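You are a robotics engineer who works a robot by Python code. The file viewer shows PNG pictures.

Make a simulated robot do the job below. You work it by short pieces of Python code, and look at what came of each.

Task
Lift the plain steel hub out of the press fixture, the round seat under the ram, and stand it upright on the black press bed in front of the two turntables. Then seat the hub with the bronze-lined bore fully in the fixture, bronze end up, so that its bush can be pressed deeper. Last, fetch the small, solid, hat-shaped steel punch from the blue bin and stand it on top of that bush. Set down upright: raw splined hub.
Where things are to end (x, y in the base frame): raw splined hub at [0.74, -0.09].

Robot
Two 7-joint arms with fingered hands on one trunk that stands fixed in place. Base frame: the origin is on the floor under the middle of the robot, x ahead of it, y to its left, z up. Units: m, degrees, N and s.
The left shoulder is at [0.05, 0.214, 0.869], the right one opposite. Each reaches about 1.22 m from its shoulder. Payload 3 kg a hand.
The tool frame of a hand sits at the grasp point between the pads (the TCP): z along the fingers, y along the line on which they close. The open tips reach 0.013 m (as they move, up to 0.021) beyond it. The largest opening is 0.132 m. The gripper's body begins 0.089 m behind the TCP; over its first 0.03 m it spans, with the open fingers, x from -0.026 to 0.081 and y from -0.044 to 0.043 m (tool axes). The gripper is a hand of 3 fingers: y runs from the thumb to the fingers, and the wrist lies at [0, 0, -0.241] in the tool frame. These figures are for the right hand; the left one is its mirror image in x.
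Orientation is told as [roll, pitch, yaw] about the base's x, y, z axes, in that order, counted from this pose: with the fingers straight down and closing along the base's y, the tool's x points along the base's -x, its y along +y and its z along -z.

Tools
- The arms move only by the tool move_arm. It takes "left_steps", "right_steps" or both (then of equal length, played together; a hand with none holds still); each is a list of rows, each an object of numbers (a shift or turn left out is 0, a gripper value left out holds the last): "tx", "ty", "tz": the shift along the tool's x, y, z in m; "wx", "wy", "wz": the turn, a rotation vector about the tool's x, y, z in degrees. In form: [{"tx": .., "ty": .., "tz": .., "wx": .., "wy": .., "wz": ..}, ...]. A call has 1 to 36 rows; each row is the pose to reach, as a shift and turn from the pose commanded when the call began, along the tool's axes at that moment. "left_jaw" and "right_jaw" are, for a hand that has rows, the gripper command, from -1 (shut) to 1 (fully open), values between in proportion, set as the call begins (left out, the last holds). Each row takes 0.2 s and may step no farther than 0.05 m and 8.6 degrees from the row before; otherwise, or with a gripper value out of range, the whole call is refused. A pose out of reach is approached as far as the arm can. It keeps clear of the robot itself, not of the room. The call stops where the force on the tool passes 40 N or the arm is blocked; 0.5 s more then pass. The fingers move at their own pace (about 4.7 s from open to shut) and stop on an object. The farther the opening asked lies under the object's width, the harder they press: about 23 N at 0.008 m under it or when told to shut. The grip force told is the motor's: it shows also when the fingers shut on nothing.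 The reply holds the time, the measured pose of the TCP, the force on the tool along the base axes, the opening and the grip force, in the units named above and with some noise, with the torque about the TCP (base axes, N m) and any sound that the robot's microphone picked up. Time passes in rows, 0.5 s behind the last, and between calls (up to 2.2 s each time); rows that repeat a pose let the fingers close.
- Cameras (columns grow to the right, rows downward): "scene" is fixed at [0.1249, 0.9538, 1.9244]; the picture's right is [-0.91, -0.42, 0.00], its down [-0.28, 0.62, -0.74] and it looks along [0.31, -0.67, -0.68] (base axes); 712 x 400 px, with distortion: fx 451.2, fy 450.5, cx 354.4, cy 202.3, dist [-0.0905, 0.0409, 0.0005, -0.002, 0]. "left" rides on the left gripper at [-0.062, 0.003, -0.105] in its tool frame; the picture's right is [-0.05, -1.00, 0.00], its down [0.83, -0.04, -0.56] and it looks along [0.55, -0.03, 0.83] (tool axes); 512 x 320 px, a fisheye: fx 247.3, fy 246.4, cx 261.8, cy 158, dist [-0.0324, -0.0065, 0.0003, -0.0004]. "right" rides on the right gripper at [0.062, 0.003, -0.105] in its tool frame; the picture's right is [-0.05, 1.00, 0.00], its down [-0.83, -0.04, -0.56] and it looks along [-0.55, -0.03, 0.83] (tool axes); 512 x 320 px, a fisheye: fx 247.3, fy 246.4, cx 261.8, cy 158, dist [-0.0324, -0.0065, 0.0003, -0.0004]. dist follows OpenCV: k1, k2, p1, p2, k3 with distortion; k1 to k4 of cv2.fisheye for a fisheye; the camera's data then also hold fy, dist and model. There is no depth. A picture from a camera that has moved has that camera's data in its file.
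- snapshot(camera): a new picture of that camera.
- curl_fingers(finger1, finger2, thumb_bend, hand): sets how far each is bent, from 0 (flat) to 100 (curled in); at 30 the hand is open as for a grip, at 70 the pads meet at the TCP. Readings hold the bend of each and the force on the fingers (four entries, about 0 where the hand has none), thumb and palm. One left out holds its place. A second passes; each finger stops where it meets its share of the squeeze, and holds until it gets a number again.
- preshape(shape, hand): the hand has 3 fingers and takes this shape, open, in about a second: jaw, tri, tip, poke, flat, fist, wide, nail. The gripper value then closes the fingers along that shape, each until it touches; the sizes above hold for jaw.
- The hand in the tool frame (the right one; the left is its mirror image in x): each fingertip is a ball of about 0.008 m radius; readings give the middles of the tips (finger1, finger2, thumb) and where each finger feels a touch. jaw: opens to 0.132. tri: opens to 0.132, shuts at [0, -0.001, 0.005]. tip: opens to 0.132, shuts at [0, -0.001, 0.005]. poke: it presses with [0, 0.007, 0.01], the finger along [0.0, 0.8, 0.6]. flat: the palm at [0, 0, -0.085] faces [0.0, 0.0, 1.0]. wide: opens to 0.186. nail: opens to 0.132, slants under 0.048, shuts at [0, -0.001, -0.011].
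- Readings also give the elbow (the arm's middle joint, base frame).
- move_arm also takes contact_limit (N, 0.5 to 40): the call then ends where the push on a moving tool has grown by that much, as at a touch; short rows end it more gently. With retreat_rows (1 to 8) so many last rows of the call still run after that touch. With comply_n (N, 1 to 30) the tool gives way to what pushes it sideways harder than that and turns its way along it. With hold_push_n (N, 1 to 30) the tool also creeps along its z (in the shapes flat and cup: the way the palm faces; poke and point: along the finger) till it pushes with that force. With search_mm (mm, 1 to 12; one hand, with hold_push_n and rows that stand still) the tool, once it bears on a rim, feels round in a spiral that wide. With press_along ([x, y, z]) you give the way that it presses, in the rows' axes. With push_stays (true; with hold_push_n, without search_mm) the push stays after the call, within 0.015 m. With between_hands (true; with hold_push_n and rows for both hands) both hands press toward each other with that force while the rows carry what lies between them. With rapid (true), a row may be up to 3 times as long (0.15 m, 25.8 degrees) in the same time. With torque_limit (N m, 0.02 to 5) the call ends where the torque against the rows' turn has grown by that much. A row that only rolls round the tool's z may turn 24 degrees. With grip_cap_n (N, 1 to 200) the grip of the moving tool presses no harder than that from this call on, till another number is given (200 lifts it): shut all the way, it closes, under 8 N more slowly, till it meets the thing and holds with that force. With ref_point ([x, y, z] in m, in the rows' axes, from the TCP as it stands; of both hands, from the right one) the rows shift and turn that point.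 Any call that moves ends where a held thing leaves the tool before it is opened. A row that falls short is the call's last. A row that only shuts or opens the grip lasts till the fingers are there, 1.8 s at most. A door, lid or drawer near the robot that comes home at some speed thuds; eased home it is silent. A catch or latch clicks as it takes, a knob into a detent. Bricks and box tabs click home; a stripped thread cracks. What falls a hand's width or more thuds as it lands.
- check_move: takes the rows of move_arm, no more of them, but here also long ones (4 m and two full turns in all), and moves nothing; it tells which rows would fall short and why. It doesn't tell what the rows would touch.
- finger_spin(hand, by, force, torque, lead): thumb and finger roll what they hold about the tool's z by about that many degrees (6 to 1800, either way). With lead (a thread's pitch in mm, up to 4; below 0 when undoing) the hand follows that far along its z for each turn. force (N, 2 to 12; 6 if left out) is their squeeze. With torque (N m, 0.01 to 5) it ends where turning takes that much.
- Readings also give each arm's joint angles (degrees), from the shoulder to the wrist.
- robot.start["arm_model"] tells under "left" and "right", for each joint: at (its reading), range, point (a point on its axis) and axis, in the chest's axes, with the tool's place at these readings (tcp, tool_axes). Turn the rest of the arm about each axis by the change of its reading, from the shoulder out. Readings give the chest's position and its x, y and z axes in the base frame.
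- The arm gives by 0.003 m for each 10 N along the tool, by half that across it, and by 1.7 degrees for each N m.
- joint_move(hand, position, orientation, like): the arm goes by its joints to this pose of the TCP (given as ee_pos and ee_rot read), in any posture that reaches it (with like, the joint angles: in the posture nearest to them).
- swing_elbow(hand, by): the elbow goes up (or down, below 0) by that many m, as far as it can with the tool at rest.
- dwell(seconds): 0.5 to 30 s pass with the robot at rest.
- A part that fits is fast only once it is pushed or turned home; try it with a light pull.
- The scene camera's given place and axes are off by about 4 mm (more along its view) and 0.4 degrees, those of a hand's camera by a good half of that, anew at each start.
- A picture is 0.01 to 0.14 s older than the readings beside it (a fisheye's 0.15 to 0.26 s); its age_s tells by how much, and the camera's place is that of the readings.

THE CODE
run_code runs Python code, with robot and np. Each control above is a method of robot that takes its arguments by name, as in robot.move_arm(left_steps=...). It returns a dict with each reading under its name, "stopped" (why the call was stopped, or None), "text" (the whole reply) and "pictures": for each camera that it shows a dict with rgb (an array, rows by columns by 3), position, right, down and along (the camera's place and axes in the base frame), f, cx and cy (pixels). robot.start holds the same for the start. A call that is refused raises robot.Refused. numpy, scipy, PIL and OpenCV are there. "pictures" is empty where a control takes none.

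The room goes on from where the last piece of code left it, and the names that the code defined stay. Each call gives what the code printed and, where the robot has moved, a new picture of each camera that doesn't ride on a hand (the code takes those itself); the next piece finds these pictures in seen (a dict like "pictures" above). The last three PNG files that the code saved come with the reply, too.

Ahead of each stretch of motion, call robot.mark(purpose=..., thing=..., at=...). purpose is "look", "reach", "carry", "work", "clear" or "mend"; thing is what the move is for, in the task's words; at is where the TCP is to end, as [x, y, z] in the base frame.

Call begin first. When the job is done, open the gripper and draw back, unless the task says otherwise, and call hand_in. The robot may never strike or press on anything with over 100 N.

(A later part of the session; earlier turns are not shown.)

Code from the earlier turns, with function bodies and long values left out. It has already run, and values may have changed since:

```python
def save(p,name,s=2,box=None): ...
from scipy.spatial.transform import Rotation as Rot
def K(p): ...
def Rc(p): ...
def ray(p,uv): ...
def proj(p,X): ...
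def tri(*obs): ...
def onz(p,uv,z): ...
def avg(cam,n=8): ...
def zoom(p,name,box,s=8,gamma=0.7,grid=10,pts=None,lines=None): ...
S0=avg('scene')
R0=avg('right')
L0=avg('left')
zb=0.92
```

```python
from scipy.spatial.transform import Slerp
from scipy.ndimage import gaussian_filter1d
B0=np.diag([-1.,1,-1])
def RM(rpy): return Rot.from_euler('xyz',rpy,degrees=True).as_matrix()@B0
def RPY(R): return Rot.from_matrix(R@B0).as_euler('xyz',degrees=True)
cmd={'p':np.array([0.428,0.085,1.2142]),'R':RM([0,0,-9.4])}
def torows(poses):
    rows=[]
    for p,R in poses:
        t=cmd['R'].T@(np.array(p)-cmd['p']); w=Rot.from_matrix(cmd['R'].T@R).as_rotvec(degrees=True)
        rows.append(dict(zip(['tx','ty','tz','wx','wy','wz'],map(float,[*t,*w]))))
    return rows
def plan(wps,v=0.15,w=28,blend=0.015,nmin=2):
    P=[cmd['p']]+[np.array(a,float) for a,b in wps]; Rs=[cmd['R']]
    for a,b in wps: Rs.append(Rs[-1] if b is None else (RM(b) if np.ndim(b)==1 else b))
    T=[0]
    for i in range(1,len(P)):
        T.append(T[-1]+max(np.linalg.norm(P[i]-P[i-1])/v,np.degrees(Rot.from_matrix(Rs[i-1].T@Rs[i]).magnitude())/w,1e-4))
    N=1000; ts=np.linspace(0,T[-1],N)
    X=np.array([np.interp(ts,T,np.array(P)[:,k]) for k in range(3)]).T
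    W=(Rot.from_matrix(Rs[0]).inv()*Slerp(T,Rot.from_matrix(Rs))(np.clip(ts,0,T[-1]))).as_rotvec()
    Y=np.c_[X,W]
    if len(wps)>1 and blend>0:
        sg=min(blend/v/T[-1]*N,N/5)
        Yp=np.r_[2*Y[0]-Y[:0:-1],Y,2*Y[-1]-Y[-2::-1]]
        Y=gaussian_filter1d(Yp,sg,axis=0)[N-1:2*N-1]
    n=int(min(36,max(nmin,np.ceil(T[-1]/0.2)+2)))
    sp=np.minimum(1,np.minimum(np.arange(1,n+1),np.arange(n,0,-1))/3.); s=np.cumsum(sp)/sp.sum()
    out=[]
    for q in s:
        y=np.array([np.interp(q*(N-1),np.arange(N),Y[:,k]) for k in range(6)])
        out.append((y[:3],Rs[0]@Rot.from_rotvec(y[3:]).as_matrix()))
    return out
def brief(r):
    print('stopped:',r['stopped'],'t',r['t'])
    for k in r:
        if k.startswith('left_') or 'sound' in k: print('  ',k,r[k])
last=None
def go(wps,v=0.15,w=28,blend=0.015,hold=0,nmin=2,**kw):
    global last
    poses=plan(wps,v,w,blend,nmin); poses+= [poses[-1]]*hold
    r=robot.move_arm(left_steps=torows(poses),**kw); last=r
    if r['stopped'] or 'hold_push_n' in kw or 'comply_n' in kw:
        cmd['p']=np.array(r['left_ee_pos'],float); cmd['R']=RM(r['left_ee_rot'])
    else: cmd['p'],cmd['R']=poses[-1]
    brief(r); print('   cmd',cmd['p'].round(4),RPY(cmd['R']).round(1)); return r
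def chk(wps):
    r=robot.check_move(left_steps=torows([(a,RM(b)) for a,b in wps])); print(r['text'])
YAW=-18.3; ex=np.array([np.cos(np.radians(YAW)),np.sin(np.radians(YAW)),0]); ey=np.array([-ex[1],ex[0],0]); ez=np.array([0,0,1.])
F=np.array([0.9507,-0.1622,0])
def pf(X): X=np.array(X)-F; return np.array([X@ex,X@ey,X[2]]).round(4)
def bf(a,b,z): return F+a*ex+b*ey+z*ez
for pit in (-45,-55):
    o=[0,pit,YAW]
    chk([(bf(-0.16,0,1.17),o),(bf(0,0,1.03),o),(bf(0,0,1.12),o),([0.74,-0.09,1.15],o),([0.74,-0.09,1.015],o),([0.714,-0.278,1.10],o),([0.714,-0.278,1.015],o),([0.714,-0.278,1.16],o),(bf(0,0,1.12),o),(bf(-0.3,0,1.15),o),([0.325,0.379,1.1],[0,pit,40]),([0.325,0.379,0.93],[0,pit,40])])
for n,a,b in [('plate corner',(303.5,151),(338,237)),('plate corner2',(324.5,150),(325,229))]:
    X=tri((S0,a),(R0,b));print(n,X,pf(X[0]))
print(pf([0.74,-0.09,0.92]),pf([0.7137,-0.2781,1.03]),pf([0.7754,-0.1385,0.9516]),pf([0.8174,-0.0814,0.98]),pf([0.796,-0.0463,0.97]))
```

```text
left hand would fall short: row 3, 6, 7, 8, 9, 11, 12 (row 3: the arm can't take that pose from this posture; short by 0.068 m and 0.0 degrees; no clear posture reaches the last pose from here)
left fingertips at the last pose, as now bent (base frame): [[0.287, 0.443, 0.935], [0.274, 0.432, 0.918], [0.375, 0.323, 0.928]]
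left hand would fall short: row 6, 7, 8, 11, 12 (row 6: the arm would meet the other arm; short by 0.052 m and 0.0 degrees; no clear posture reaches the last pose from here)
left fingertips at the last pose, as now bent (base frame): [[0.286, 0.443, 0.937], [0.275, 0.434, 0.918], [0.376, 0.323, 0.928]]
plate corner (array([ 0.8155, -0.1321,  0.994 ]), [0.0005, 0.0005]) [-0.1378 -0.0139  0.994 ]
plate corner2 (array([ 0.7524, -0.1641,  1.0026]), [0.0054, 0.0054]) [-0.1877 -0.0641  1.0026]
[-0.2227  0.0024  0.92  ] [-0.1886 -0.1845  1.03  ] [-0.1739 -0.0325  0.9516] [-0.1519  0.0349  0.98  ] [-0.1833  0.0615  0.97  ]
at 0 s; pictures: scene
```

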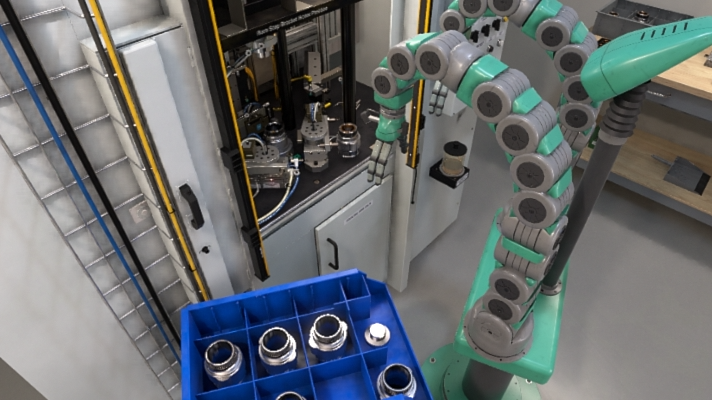

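```python
from scipy.optimize import least_squares
AM=robot.start['arm_model']; CH=np.array([0,0,0.953])
def fk(q,h='left'):
    m=AM[h]; R=np.eye(3); t=np.zeros(3); pts=[]
    for i in range(7):
        p=np.array(m['point'][i]); pts.append(R@p+t+CH)
        Ri=Rot.from_rotvec(np.array(m['axis'][i])*np.radians(q[i]-m['at'][i])).as_matrix()
        t=R@(p-Ri@p)+t; R=R@Ri
    return R@np.array(m['tcp'])+t+CH,R@np.array(m['tool_axes']).T,np.array(pts)
def ik(p,rpy,q0=None,h='left'):
    m=AM[h]; q0=np.array(m['at'] if q0 is None else q0,float); rg=np.array(m['range'])
    def f(q):
        a,R,_=fk(q,h); return np.r_[(a-p)*1000,Rot.from_matrix(R.T@RM(rpy)).as_rotvec()*300,(q-q0)*0.01*np.array([1,3,2,4,1,3,1])]
    s=least_squares(f,np.clip(q0,rg[:,0]+.1,rg[:,1]-.1),bounds=(rg[:,0],rg[:,1])); return s.x.round(1),np.abs(s.fun[:6]).max().round(1)
for pit in (-45,-55,-65,-75):
    o=[0,pit,YAW]; q=None
    for p in [bf(-0.16,0,1.17),bf(0,0,1.03),bf(0,0,1.12),[0.74,-0.09,1.015],[0.714,-0.278,1.015]]:
        q,e=ik(np.array(p),o,q); print(pit,np.round(p,3),q,e,fk(q)[2][3].round(2),fk(q)[2][5].round(2))
for pit in (-55,-65):
  for yaw in (-25,-32,-40,-48):
    o=[0,pit,yaw]; print(pit,yaw)
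    chk([([0.74,-0.09,1.15],[0,pit,YAW]),([0.69,-0.26,1.08],o),([0.714,-0.278,1.015],o),([0.714,-0.278,1.16],o)])
```

```text
-45 [ 0.799 -0.112  1.17 ] [-23.8  17.4  -1.   -2.2  -4.1  30.5  95.8] 2.6 [0.41 0.04 1.25] [ 0.63 -0.06  1.34]
-45 [ 0.951 -0.162  1.03 ] [-22.6  22.5  -0.8  -2.3  -3.4  22.3  95.2] 89.6 [0.44 0.04 1.14] [ 0.68 -0.06  1.16]
-45 [ 0.951 -0.162  1.12 ] [-22.6  20.5  -0.8  -2.3  -3.1  23.8  94.9] 95.1 [0.43 0.04 1.18] [ 0.67 -0.05  1.23]
-45 [ 0.74  -0.09   1.015] [-21.8  13.8  -3.9  13.5  -3.1  13.3 102.6] 0.0 [0.38 0.04 1.32] [ 0.58 -0.04  1.19]
-45 [ 0.714 -0.278  1.015] [-37.4  19.1  -4.7   3.4 -16.   22.9 119.1] 0.0 [ 0.35 -0.07  1.21] [ 0.55 -0.23  1.18]
-55 [ 0.799 -0.112  1.17 ] [-20.2  13.5  -4.1   6.7  -2.7  19.4 100.6] 0.0 [0.38 0.05 1.33] [ 0.61 -0.05  1.31]
-55 [ 0.951 -0.162  1.03 ] [-22.8  23.1  -0.9  -2.3  -4.7  19.5  96. ] 74.4 [0.44 0.04 1.13] [ 0.68 -0.06  1.14]
-55 [ 0.951 -0.162  1.12 ] [-22.7  21.   -0.9  -2.3  -4.3  21.1  95.5] 79.2 [0.44 0.04 1.17] [ 0.67 -0.05  1.22]
-55 [ 0.74  -0.09   1.015] [-15.9  13.4 -10.6  15.6  -0.3   7.3 110.1] 0.0 [0.36 0.03 1.32] [ 0.55 -0.03  1.16]
-55 [ 0.714 -0.278  1.015] [-31.1  17.7 -11.9   7.7 -22.   16.5 135.8] 0.0 [ 0.33 -0.08  1.23] [ 0.53 -0.22  1.15]
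-65 [ 0.799 -0.112  1.17 ] [-17.9  12.5  -7.   10.3  -4.5  12.2 107.2] 0.0 [0.36 0.05 1.34] [ 0.59 -0.04  1.27]
-65 [ 0.951 -0.162  1.03 ] [-23.1  23.8  -1.   -2.3  -6.5  16.4  97.3] 61.7 [0.44 0.04 1.11] [ 0.68 -0.06  1.12]
-65 [ 0.951 -0.162  1.12 ] [-22.9  21.6  -1.   -2.3  -5.8  18.1  96.4] 65.3 [0.44 0.04 1.16] [ 0.67 -0.06  1.19]
-65 [ 0.74  -0.09   1.015] [ -6.2  13.3 -15.3  17.2  32.8   1.4  81.7] 0.0 [0.37 0.05 1.31] [ 0.53 -0.02  1.12]
-65 [ 0.714 -0.278  1.015] [-28.6  18.5  -2.9  15.2  89.5  -4.1  10. ] 0.0 [ 0.4  -0.01  1.23] [ 0.51 -0.21  1.12]
-75 [ 0.799 -0.112  1.17 ] [ -5.5  11.8 -19.3  11.3  -6.4   7.3 128.6] 0.0 [0.34 0.02 1.31] [ 0.58 -0.04  1.23]
-75 [ 0.951 -0.162  1.03 ] [-23.5  24.6  -1.   -2.3  -9.1  13.   99.3] 52.9 [0.44 0.03 1.09] [ 0.68 -0.06  1.09]
-75 [ 0.951 -0.162  1.12 ] [-23.2  22.4  -1.1  -2.3  -7.9  14.8  98. ] 54.4 [0.44 0.03 1.14] [ 0.67 -0.06  1.17]
-75 [ 0.74  -0.09   1.015] [-18.5  15.3  -4.6  18.7  17.8  -5.4  80.8] 0.0 [0.4  0.05 1.29] [ 0.52 -0.02  1.08]
-75 [ 0.714 -0.278  1.015] [-34.8  18.9   1.   14.2  60.8  -5.6  33. ] 0.0 [ 0.39 -0.02  1.22] [ 0.49 -0.2   1.08]
-55 -25
left hand would fall short: row 2 (row 2: the arm would meet the other arm; short by 0.012 m and 0.0 degrees; another posture of the arm reaches the last pose)
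left fingertips at the last pose, as now bent (base frame): [[0.755, -0.216, 1.167], [0.743, -0.21, 1.148], [0.685, -0.348, 1.158]]
-55 -32
every row is in reach
left fingertips at the last pose, as now bent (base frame): [[0.762, -0.221, 1.167], [0.751, -0.214, 1.148], [0.677, -0.343, 1.158]]
-55 -40
every row is in reach
left fingertips at the last pose, as now bent (base frame): [[0.77, -0.229, 1.167], [0.759, -0.22, 1.148], [0.668, -0.338, 1.158]]
-55 -48
every row is in reach
left fingertips at the last pose, as now bent (base frame): [[0.776, -0.237, 1.167], [0.767, -0.227, 1.148], [0.66, -0.331, 1.158]]
-65 -25
left hand would fall short: row 2 (row 2: the arm would meet the other arm; short by 0.04 m and 1.0 degrees; no clear posture reaches the last pose from here; it does with the tool turned by [-6.0, 3.0, -14.0] degrees about the base axes)
left fingertips at the last pose, as now bent (base frame): [[0.754, -0.215, 1.169], [0.745, -0.211, 1.147], [0.685, -0.348, 1.159]]
-65 -32
every row is in reach
left fingertips at the last pose, as now bent (base frame): [[0.761, -0.22, 1.169], [0.753, -0.215, 1.147], [0.677, -0.344, 1.159]]
-65 -40
every row is in reach
left fingertips at the last pose, as now bent (base frame): [[0.769, -0.228, 1.169], [0.761, -0.221, 1.147], [0.668, -0.338, 1.159]]
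-65 -48
every row is in reach
left fingertips at the last pose, as now bent (base frame): [[0.775, -0.236, 1.169], [0.769, -0.228, 1.147], [0.661, -0.331, 1.159]]
at 0 s; pictures: scene
```

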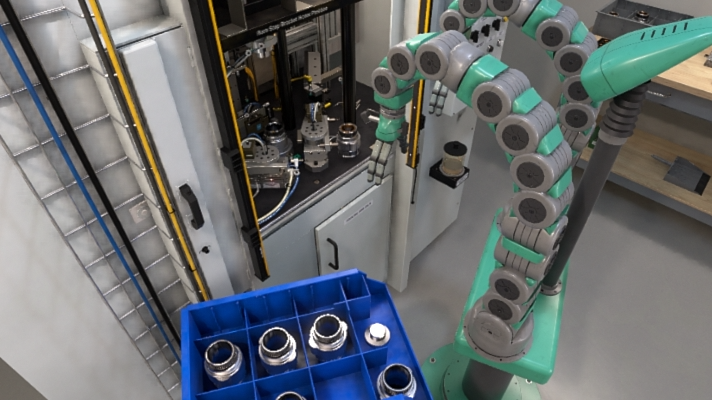

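```python
for pit in (-50,-55,-60):
    o=[0,pit,YAW]
    chk([(bf(-0.16,0,1.17),o),(bf(0,0,1.03),o),(bf(0.0,0,1.14),o),(bf(0.015,0,1.14),o),(bf(0.03,0,1.14),o),(bf(0.05,0,1.14),o)])
robot.mark(purpose='reach',thing='plain steel hub in the press fixture',at=[0.951,-0.162,1.025])
r=go([(bf(-0.15,0,1.15),[0,-60,YAW])],v=0.16,w=22)
L1=avg('left',6)
zoom(L1,'a.png',(0,0,512,320),3,grid=20)
```

```text
left hand would fall short: row 3, 4, 5, 6 (row 3: the arm can't take that pose from this posture; short by 0.025 m and 0.0 degrees; no clear posture reaches the last pose from here; it does with the tool turned by [-5.0, -14.0, 0.0] degrees about the base axes)
left fingertips at the last pose, as now bent (base frame): [[1.032, -0.111, 1.146], [1.018, -0.107, 1.128], [0.978, -0.25, 1.138]]
left hand would fall short: row 4, 5, 6 (row 4: the arm can't take that pose from this posture; short by 0.004 m and 0.0 degrees; no clear posture reaches the last pose from here; it does with the tool turned by [-5.0, -14.0, 0.0] degrees about the base axes)
left fingertips at the last pose, as now bent (base frame): [[1.032, -0.111, 1.147], [1.019, -0.107, 1.128], [0.978, -0.25, 1.138]]
left hand would fall short: row 6 (row 6: the arm can't take that pose from this posture; short by 0.017 m and 0.0 degrees; no clear posture reaches the last pose from here; it does with the tool turned by [2.0, -12.0, 9.0] degrees about the base axes)
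left fingertips at the last pose, as now bent (base frame): [[1.031, -0.111, 1.148], [1.02, -0.107, 1.127], [0.978, -0.25, 1.138]]
stopped: None t 3.7
   left_ee_pos [0.8081, -0.1157, 1.1511]
   left_ee_rot [-0.4, -59.9, -18.1]
   left_force [-0.5, 0.2, 0.1]
   left_wrist_torque [0.01, -0.01, -0.01]
   left_opening 0.1321
   left_grasp_force 0.0
   left_shape jaw
   left_bend [30.0, 30.0, 30.0]
   left_finger forces [0.0, 0.1, 0.0, 0.1, 0.0, 0.0]
   left_fingertips [[-0.0124, 0.0738, 0.0049], [0.0122, 0.074, 0.0047], [0.0, -0.0755, 0.0033]]
   left_joint angles [-17.2, 9.3, -7.6, 19.9, 8.2, 4.1, 96.7]
   left_elbow [0.3578, 0.0434, 1.3751]
   cmd [ 0.8083 -0.1151  1.15  ] [ -0.  -60.  -18.3]
at 4 s; pictures: scene, a.png
```

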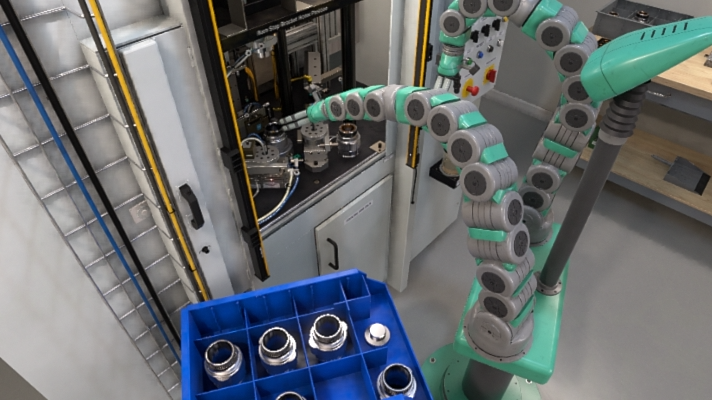

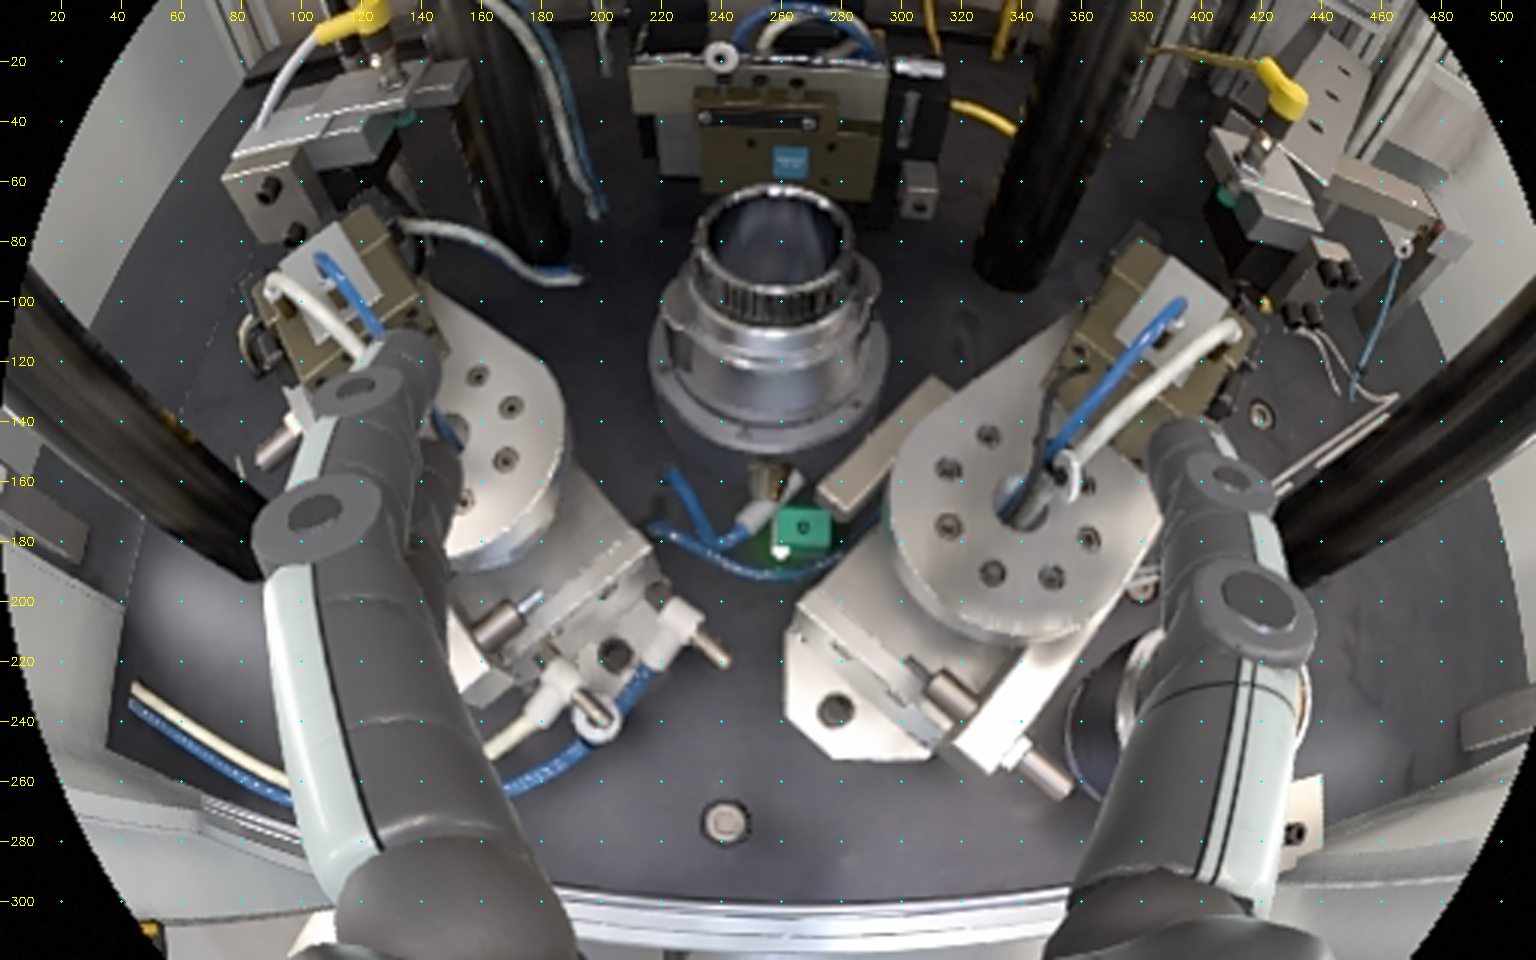

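```python
zoom(L1,'a.png',(200,45,320,200),8,gamma=0.6)
S1=avg('scene',8)
zoom(S1,'b.png',(240,80,400,200),8)
for n,a,b,c in [('raw top',(273.5,126.5),(329.5,279),(257.5,79.5)),('bed bolt',(316.3,181.5),(351.5,192),(241.5,273.3)),('tt1 hole',(315.3,162.7),(332,215),(278,236.5)),('tt1 centre',(313.3,128.7),(310.5,256.5),(339.5,168)),('blue label',(258.5,126.5),(315,281.5),(263,53.5)),('ring',(296.5,171.5),(368.5,218),(199,239.5)),('ring2',(246.3,115),(328,299.5),(240,18.7))]:
    X=tri((S0,a),(R0,b),(L1,c));print(n,X,pf(X[0]))
for u in [(200,297),(240,301),(300,300),(350,296)]: print(pf(onz(L1,u,0.92)))
for u in [(261,238),(277,252),(308,252),(261,212)]: print(pf(onz(L1,u,0.95)))
print(pf(onz(L1,(241,220),0.98)),pf(onz(L1,(202,240),0.98)))
```

```text
raw top (array([ 0.9516, -0.1624,  1.0407]), [0.0006, 0.0014, 0.0012]) [9.0000e-04 1.0000e-04 1.0407e+00]
bed bolt (array([ 0.746 , -0.0822,  0.9169]), [0.0024, 0.0036, 0.0036]) [-0.2195  0.0117  0.9169]
tt1 hole (array([ 0.7791, -0.1403,  0.9492]), [0.0023, 0.0024, 0.0029]) [-0.1698 -0.0331  0.9492]
tt1 centre (array([ 0.8167, -0.2091,  1.0384]), [0.0019, 0.0036, 0.0024]) [-0.1125 -0.0866  1.0384]
blue label (array([ 1.0508, -0.2023,  0.9923]), [0.0014, 0.0023, 0.0034]) [ 0.1076 -0.0066  0.9923]
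ring (array([ 0.7987, -0.0474,  0.9695]), [0.0014, 0.0025, 0.0023]) [-0.1804  0.0613  0.9695]
ring2 (array([ 1.0698, -0.1686,  1.0575]), [0.0015, 0.0008, 0.0022]) [0.1151 0.0313 1.0575]
[-0.2543  0.0656  0.92  ]
[-0.2553  0.012   0.92  ]
[-0.2537 -0.0679  0.92  ]
[-0.2545 -0.1406  0.92  ]
[-0.1694 -0.0123  0.95  ]
[-0.1869 -0.0324  0.95  ]
[-0.1873 -0.0715  0.95  ]
[-0.1355 -0.0115  0.95  ]
[-0.1532  0.0121  0.98  ] [-0.1795  0.0552  0.98  ]
at 4 s; pictures: a.png, b.png
```

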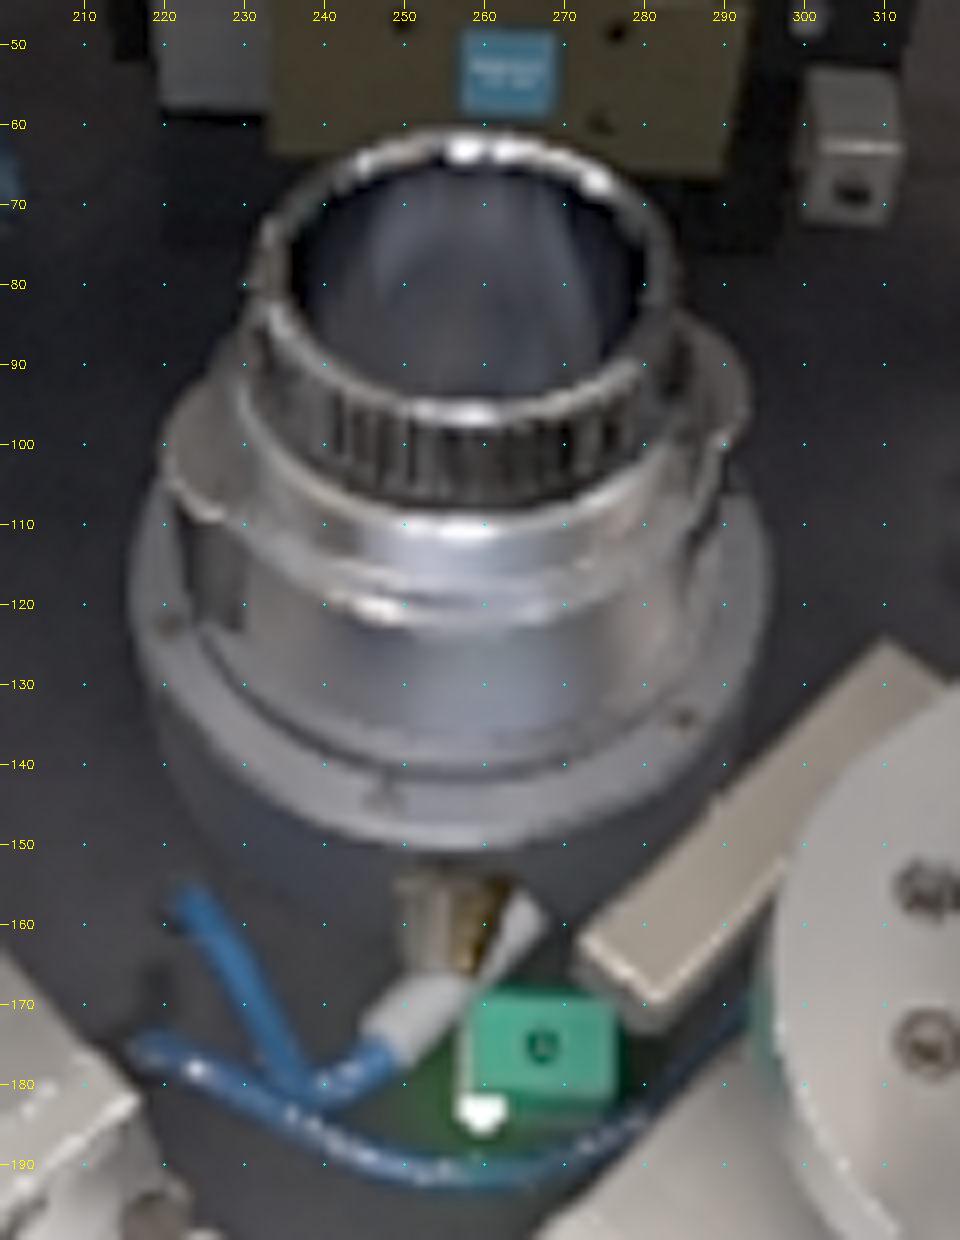

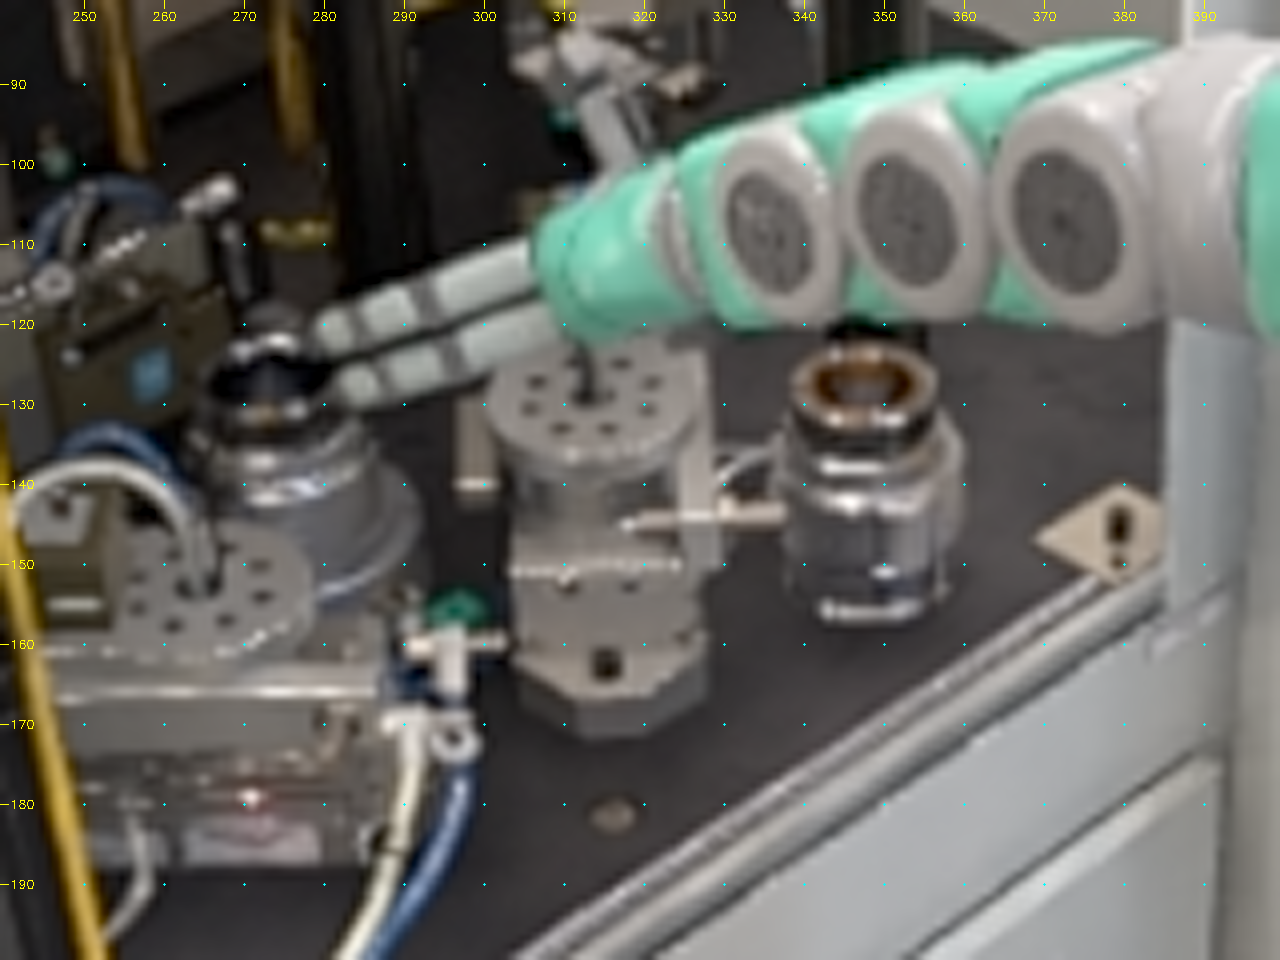

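```python
def circ(c,r,z,n=72):
    t=np.linspace(0,2*np.pi,n,endpoint=False); return np.c_[c[0]+r*np.cos(t),c[1]+r*np.sin(t),np.full(n,z)]
def fitc(p,uvs,z):
    X=np.array([onz(p,u,z) for u in uvs])[:,:2]
    s=least_squares(lambda a:np.hypot(*(X-a[:2]).T)-a[2],[*X.mean(0),0.03]); return s.x.round(4),np.abs(s.fun).max().round(4)
print('inner',fitc(L1,[(235.5,78),(280,79),(258,65),(257,93.5),(241,88),(274,89),(243,69)],1.0407))
print('outer',fitc(L1,[(231.5,79),(283.5,80),(258,61),(257,98),(240,92.5),(275,93)],1.0407))
so=[(215.5,118),(296,117),(256,151),(230,141.5),(280,143.5),(220,131),(292,131),(292,103),(219,106)]
si=[(256,142),(224,124),(230,132),(240,139),(270,140),(280,134)]
for z in (0.95,0.96,0.965,0.97,0.98): print(z,fitc(L1,so,z),fitc(L1,si,z))
sh=[(229,92),(232,99),(240,106),(257,110.5),(270,108),(280,101.5)]
for z in (1.015,1.02,1.025): print('shoulder',z,fitc(L1,sh,z))
bd=[(229,110),(237,116),(247,120.5),(257,122),(267,120.5),(280,114),(288,103),(226,90)]
for z in (1.0,1.005,1.01): print('body top',z,fitc(L1,bd,z), pf(onz(L1,(219.5,102),z)),pf(onz(L1,(293,93),z)))
# bronze hub
zoom(R0,'a.png',(245,180,305,255),14,gamma=0.6,grid=5)
zoom(L0,'b.png',(10,45,100,135),11,gamma=0.8,grid=5)
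```

```text
inner (array([ 0.9548, -0.1638,  0.0258]), np.float64(0.0014))
outer (array([ 0.9558, -0.1636,  0.032 ]), np.float64(0.0007))
0.95 (array([ 0.965 , -0.1676,  0.0618]), np.float64(0.0017)) (array([ 0.9677, -0.1676,  0.0517]), np.float64(0.0003))
0.96 (array([ 0.9581, -0.1652,  0.0598]), np.float64(0.0016)) (array([ 0.9608, -0.1653,  0.0501]), np.float64(0.0003))
0.965 (array([ 0.9547, -0.164 ,  0.0588]), np.float64(0.0016)) (array([ 0.9572, -0.1641,  0.0492]), np.float64(0.0004))
0.97 (array([ 0.9512, -0.1629,  0.0578]), np.float64(0.0016)) (array([ 0.9537, -0.1629,  0.0484]), np.float64(0.0003))
0.98 (array([ 0.9442, -0.1605,  0.0558]), np.float64(0.0015)) (array([ 0.9467, -0.1606,  0.0467]), np.float64(0.0003))
shoulder 1.015 (array([ 0.961 , -0.1649,  0.0364]), np.float64(0.0002))
shoulder 1.02 (array([ 0.9565, -0.1634,  0.0356]), np.float64(0.0002))
shoulder 1.025 (array([ 0.9523, -0.162 ,  0.0349]), np.float64(0.0002))
body top 1.0 (array([ 0.9613, -0.1654,  0.0436]), np.float64(0.0005)) [-0.0024  0.0495  1.    ] [ 0.02   -0.0502  1.    ]
body top 1.005 (array([ 0.9573, -0.164 ,  0.0428]), np.float64(0.0006)) [-0.0064  0.0486  1.005 ] [ 0.0154 -0.0491  1.005 ]
body top 1.01 (array([ 0.9532, -0.1626,  0.0419]), np.float64(0.0005)) [-0.0104  0.0476  1.01  ] [ 0.011  -0.0482  1.01  ]
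at 4 s; pictures: a.png, b.png
```

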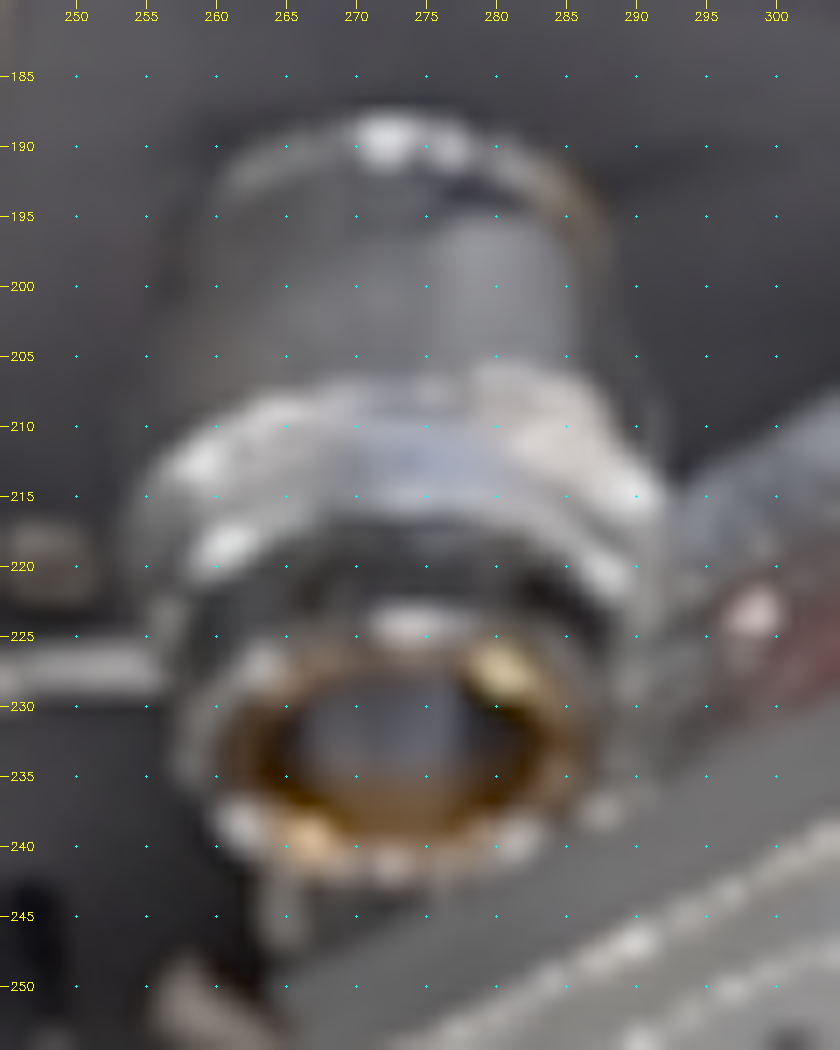

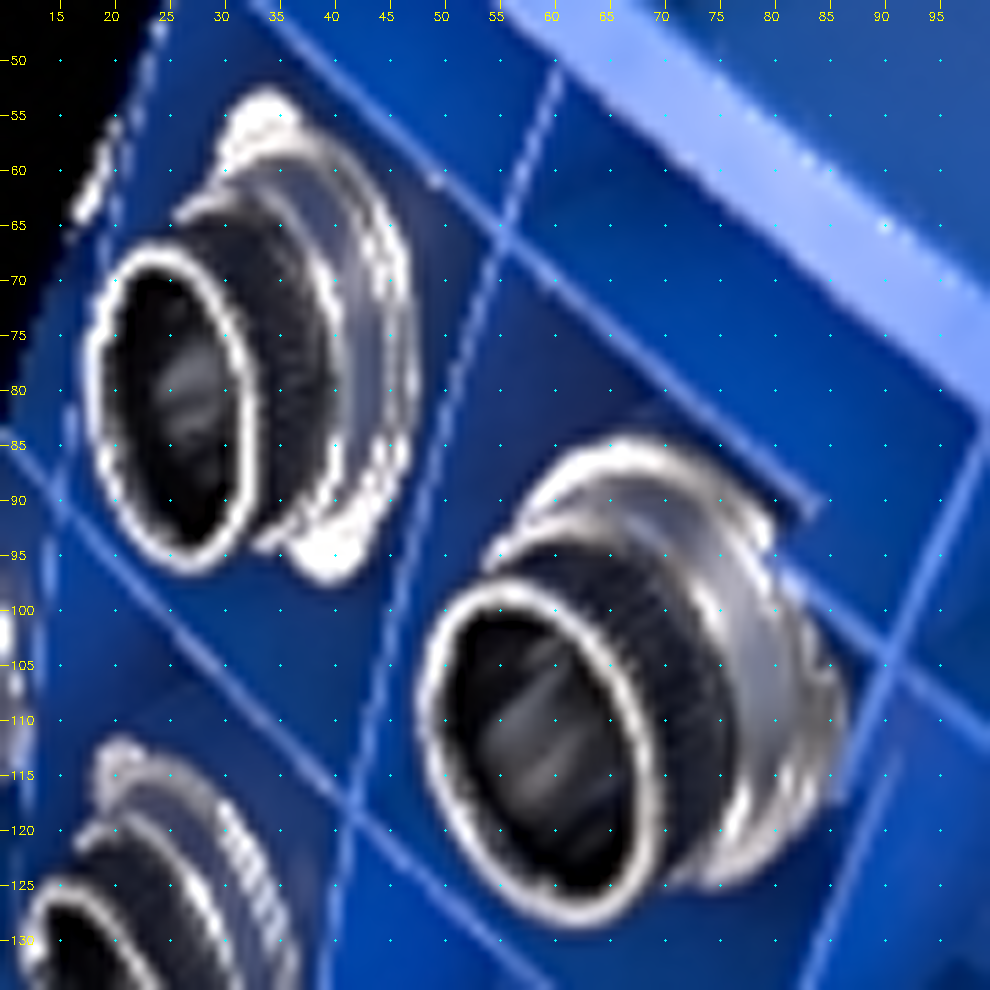

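```python
for u in [(355,105),(330,125),(297,165),(188,140),(175,115),(145,97)]: print(u,pf(onz(L1,u,1.04)))
r=go([(bf(-0.04,0,1.068),[0,-58,YAW])],v=0.10,left_jaw=0.55)
L2=avg('left',6); S2=avg('scene',8)
zoom(L2,'a.png',(0,0,512,320),3,grid=20)
zoom(L2,'b.png',(190,20,330,200),7,gamma=0.6)
zoom(S2,'c.png',(230,80,370,180),9)
```

```text
(355, 105) [-0.0255 -0.1194  1.04  ]
(330, 125) [-0.0586 -0.082   1.04  ]
(297, 165) [-0.109  -0.0421  1.04  ]
(188, 140) [-0.0857  0.0695  1.04  ]
(175, 115) [-0.0538  0.0909  1.04  ]
(145, 97) [-0.0259  0.1381  1.04  ]
stopped: None t 6.1
   left_ee_pos [0.9124, -0.1515, 1.0695]
   left_ee_rot [-0.3, -57.9, -17.9]
   left_force [0.0, -0.5, -0.9]
   left_wrist_torque [0.05, 0.01, 0.02]
   left_opening 0.1028
   left_grasp_force 0.1
   left_shape jaw
   left_bend [39.0, 39.0, 39.0]
   left_finger forces [0.0, 0.1, 0.0, 0.0, 0.0, 0.0]
   left_fingertips [[-0.0114, 0.0596, 0.0058], [0.0119, 0.0596, 0.0058], [0.0, -0.0599, 0.0041]]
   left_joint angles [-5.6, 16.8, -13.9, 11.6, 3.6, 7.7, 106.4]
   left_elbow [0.4602, 0.0249, 1.277]
   cmd [ 0.9127 -0.1496  1.068 ] [  0.  -58.  -18.3]
at 6 s; pictures: scene, a.png, b.png, c.png
```

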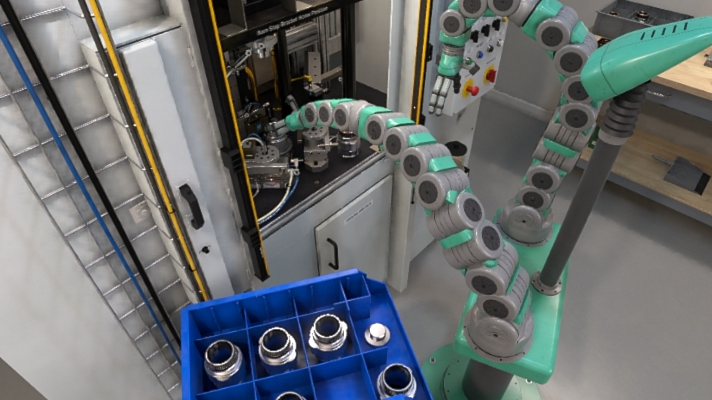

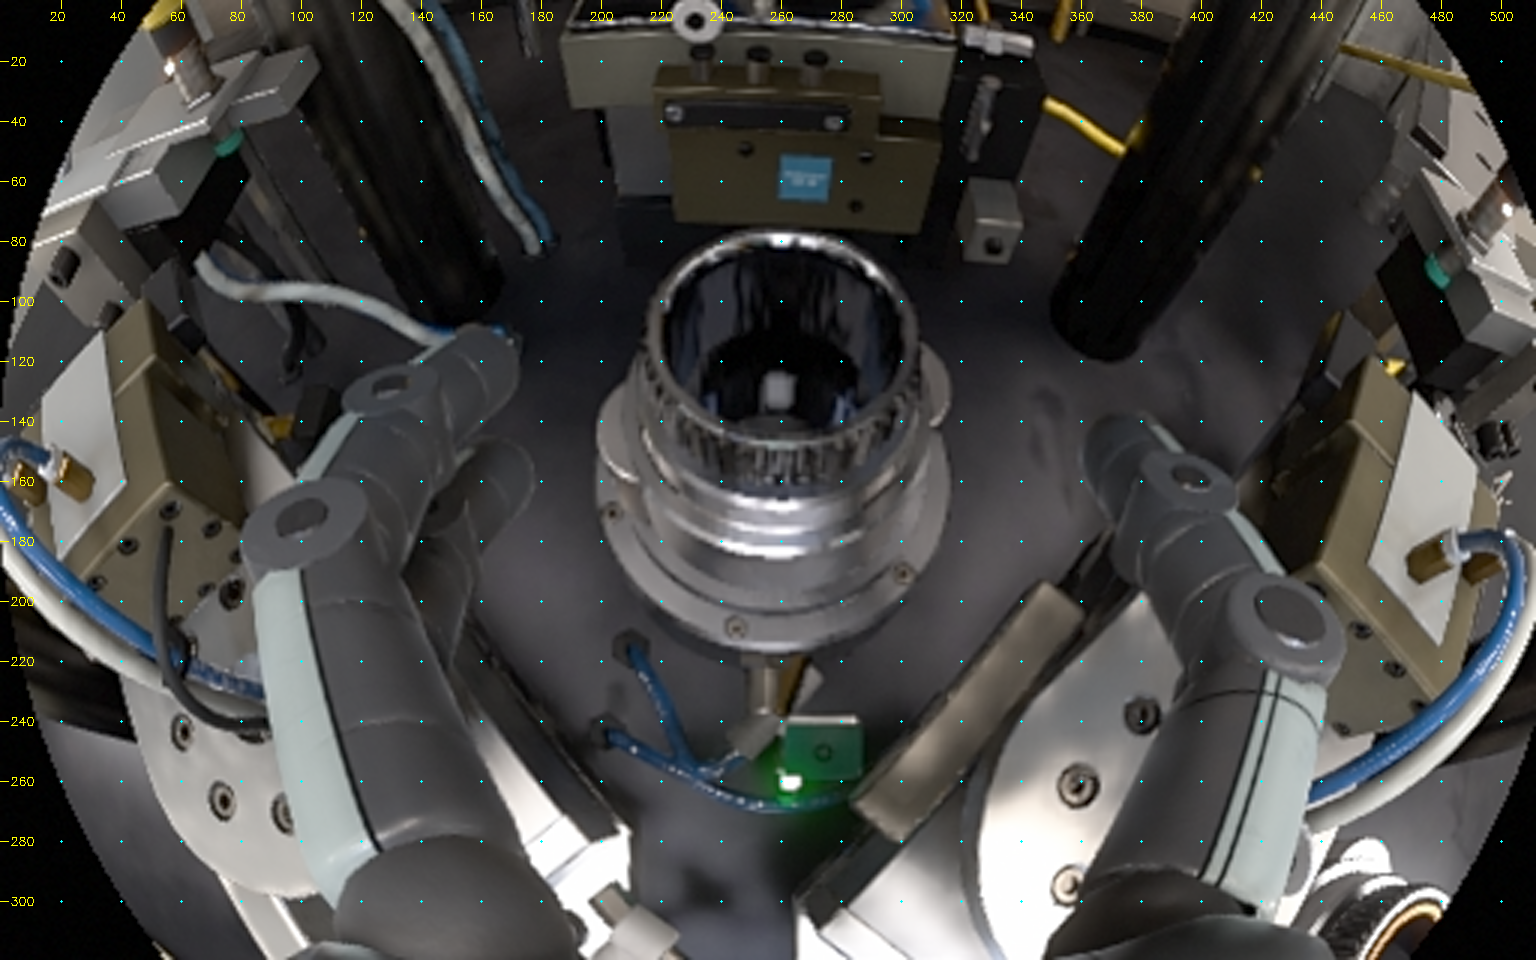

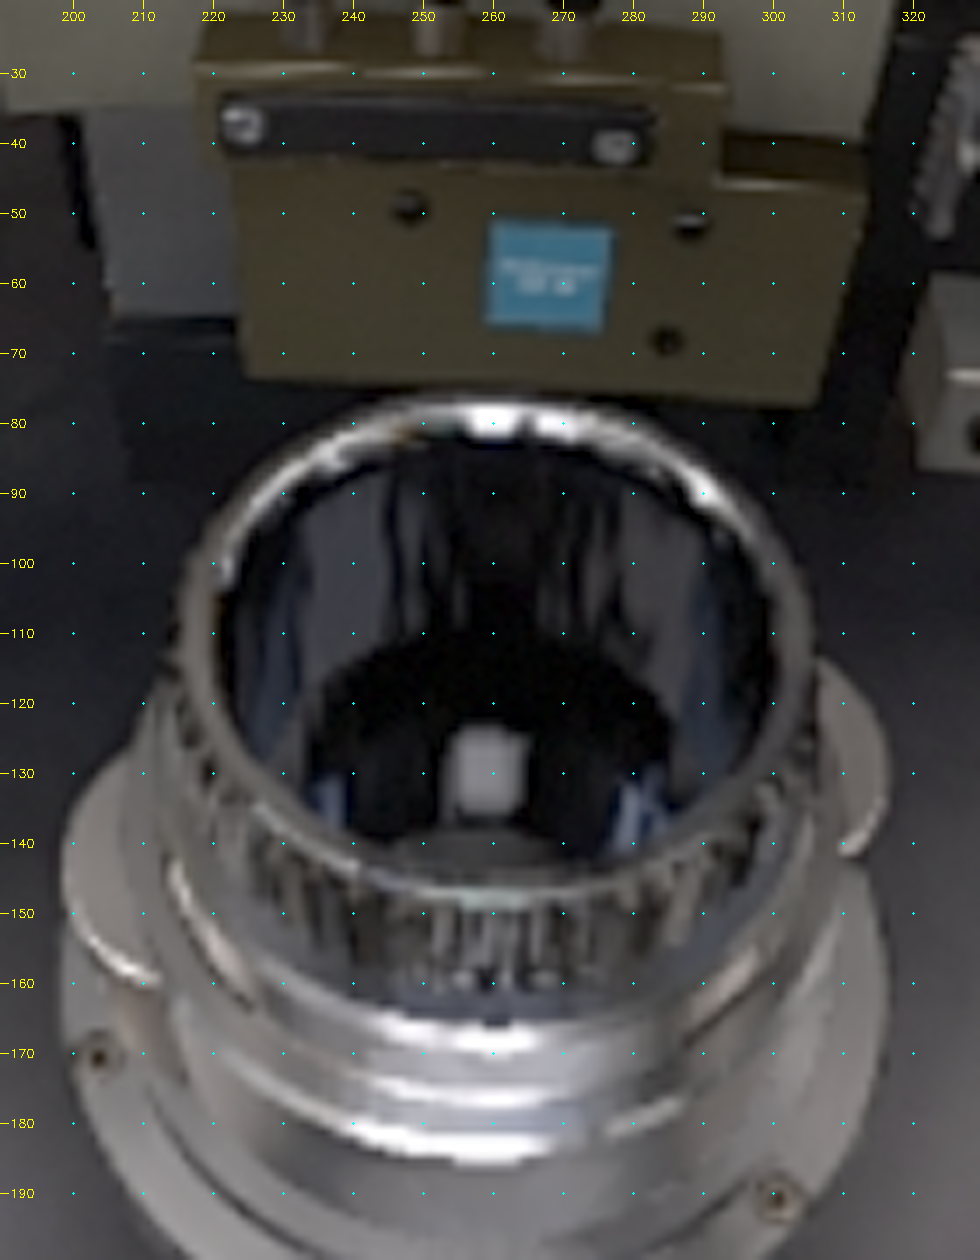

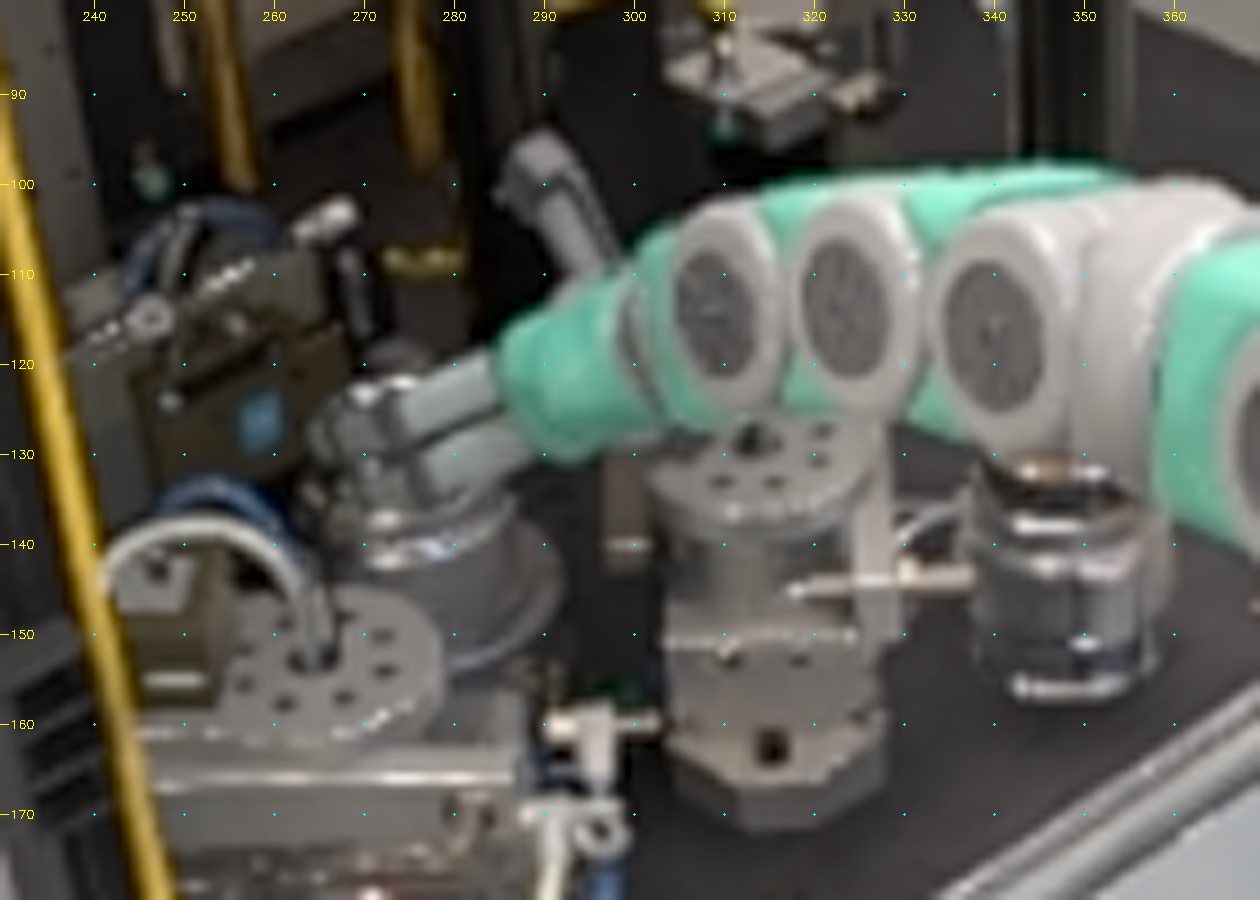

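```python
def fit3(obs,x0):
    def f(a):
        out=[]
        for p,uvs in obs:
            C=proj(p,circ(a[:2],a[3],a[2],1440)); c0=C.mean(0)
            for u in uvs:
                d=np.linalg.norm(C-u,axis=1); i=d.argmin(); tg=C[(i+1)%1440]-C[i-1]; n=np.array([tg[1],-tg[0]])/np.linalg.norm(tg)
                out.append((np.array(u)-C[i])@n)
        return out
    s=least_squares(f,x0,diff_step=1e-4,x_scale=0.01); return s.x.round(4),np.abs(s.fun).max().round(2)
in1=[(235.5,78),(280,79),(258,64.7),(257,94),(241,88),(274,89),(243,69)]
in2=[(221,112),(300,114),(260,82),(260,146),(229,131),(289,135),(233,89.5),(289,92),(245,143),(275,143.5)]
ou1=[(231.5,79),(283.5,80),(258,61),(257,98),(240,92.5),(275,93)]
ou2=[(215.5,112),(305.5,114),(260,76),(260,150),(229,86),(292,86.5),(228,138.5),(290,139.5)]
print(fit3([(L1,in1),(L2,in2)],[0.953,-0.163,1.04,0.026]))
print(fit3([(L1,ou1),(L2,ou2)],[0.953,-0.163,1.04,0.031]))
for a,b in [((220.7,122.5),(203.7,170.6)),((285,134.3),(300.5,191)),((247.3,144),(245,208.7)),((263,53.5),(267.7,59)),((240,18.7),(231.5,6.5)),((267.3,175.2),(274,250.3))]:
    X=tri((L1,a),(L2,b));print(X,pf(X[0]))
def tips(r,h='left'): return np.array(r[h+'_ee_pos'])+np.array(r[h+'_fingertips'])@RM(r[h+'_ee_rot']).T
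def ball(p,c,rad=0.008):
    d=c-p['position'];d/=np.linalg.norm(d);a=np.cross(d,[0,0,1.]);a/=np.linalg.norm(a);b=np.cross(d,a)
    t=np.linspace(0,6.28,40);return proj(p,c+rad*(np.outer(np.cos(t),a)+np.outer(np.sin(t),b)))
pts=np.vstack([ball(L2,c) for c in tips(r)])
zoom(L2,'a.png',(130,90,400,190),6,gamma=0.5,pts=pts)
r1={'left_ee_pos':[0.8081,-0.1157,1.1511],'left_ee_rot':[-0.4,-59.9,-18.1],'left_fingertips':[[-0.0124,0.0738,0.0049],[0.0122,0.074,0.0047],[0.0,-0.0755,0.0033]]}
zoom(S1,'b.png',(260,95,330,145),14,pts=np.vstack([ball(S1,c) for c in tips(r1)]))
```

```text
(array([ 0.9433, -0.1606,  1.0527,  0.0245]), np.float64(1.68))
(array([ 0.9498, -0.1627,  1.0453,  0.0301]), np.float64(1.55))
(array([ 0.9466, -0.1114,  0.9759]), [0.0011, 0.0011]) [-0.0198  0.0469  0.9759]
(array([ 0.9046, -0.1889,  0.9774]), [0.0004, 0.0004]) [-0.0354 -0.0398  0.9774]
(array([ 0.9034, -0.1377,  0.977 ]), [0.0011, 0.0011]) [-0.0526  0.0084  0.977 ]
(array([ 0.9937, -0.1819,  1.0464]), [0.0002, 0.0002]) [ 0.047  -0.0052  1.0464]
(array([ 1.1109, -0.1779,  1.0322]), [0.0021, 0.0021]) [0.157  0.0354 1.0322]
(array([ 0.8634, -0.1535,  0.9535]), [0.0005, 0.0005]) [-0.0856 -0.0192  0.9535]
at 6 s; pictures: a.png, b.png
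```

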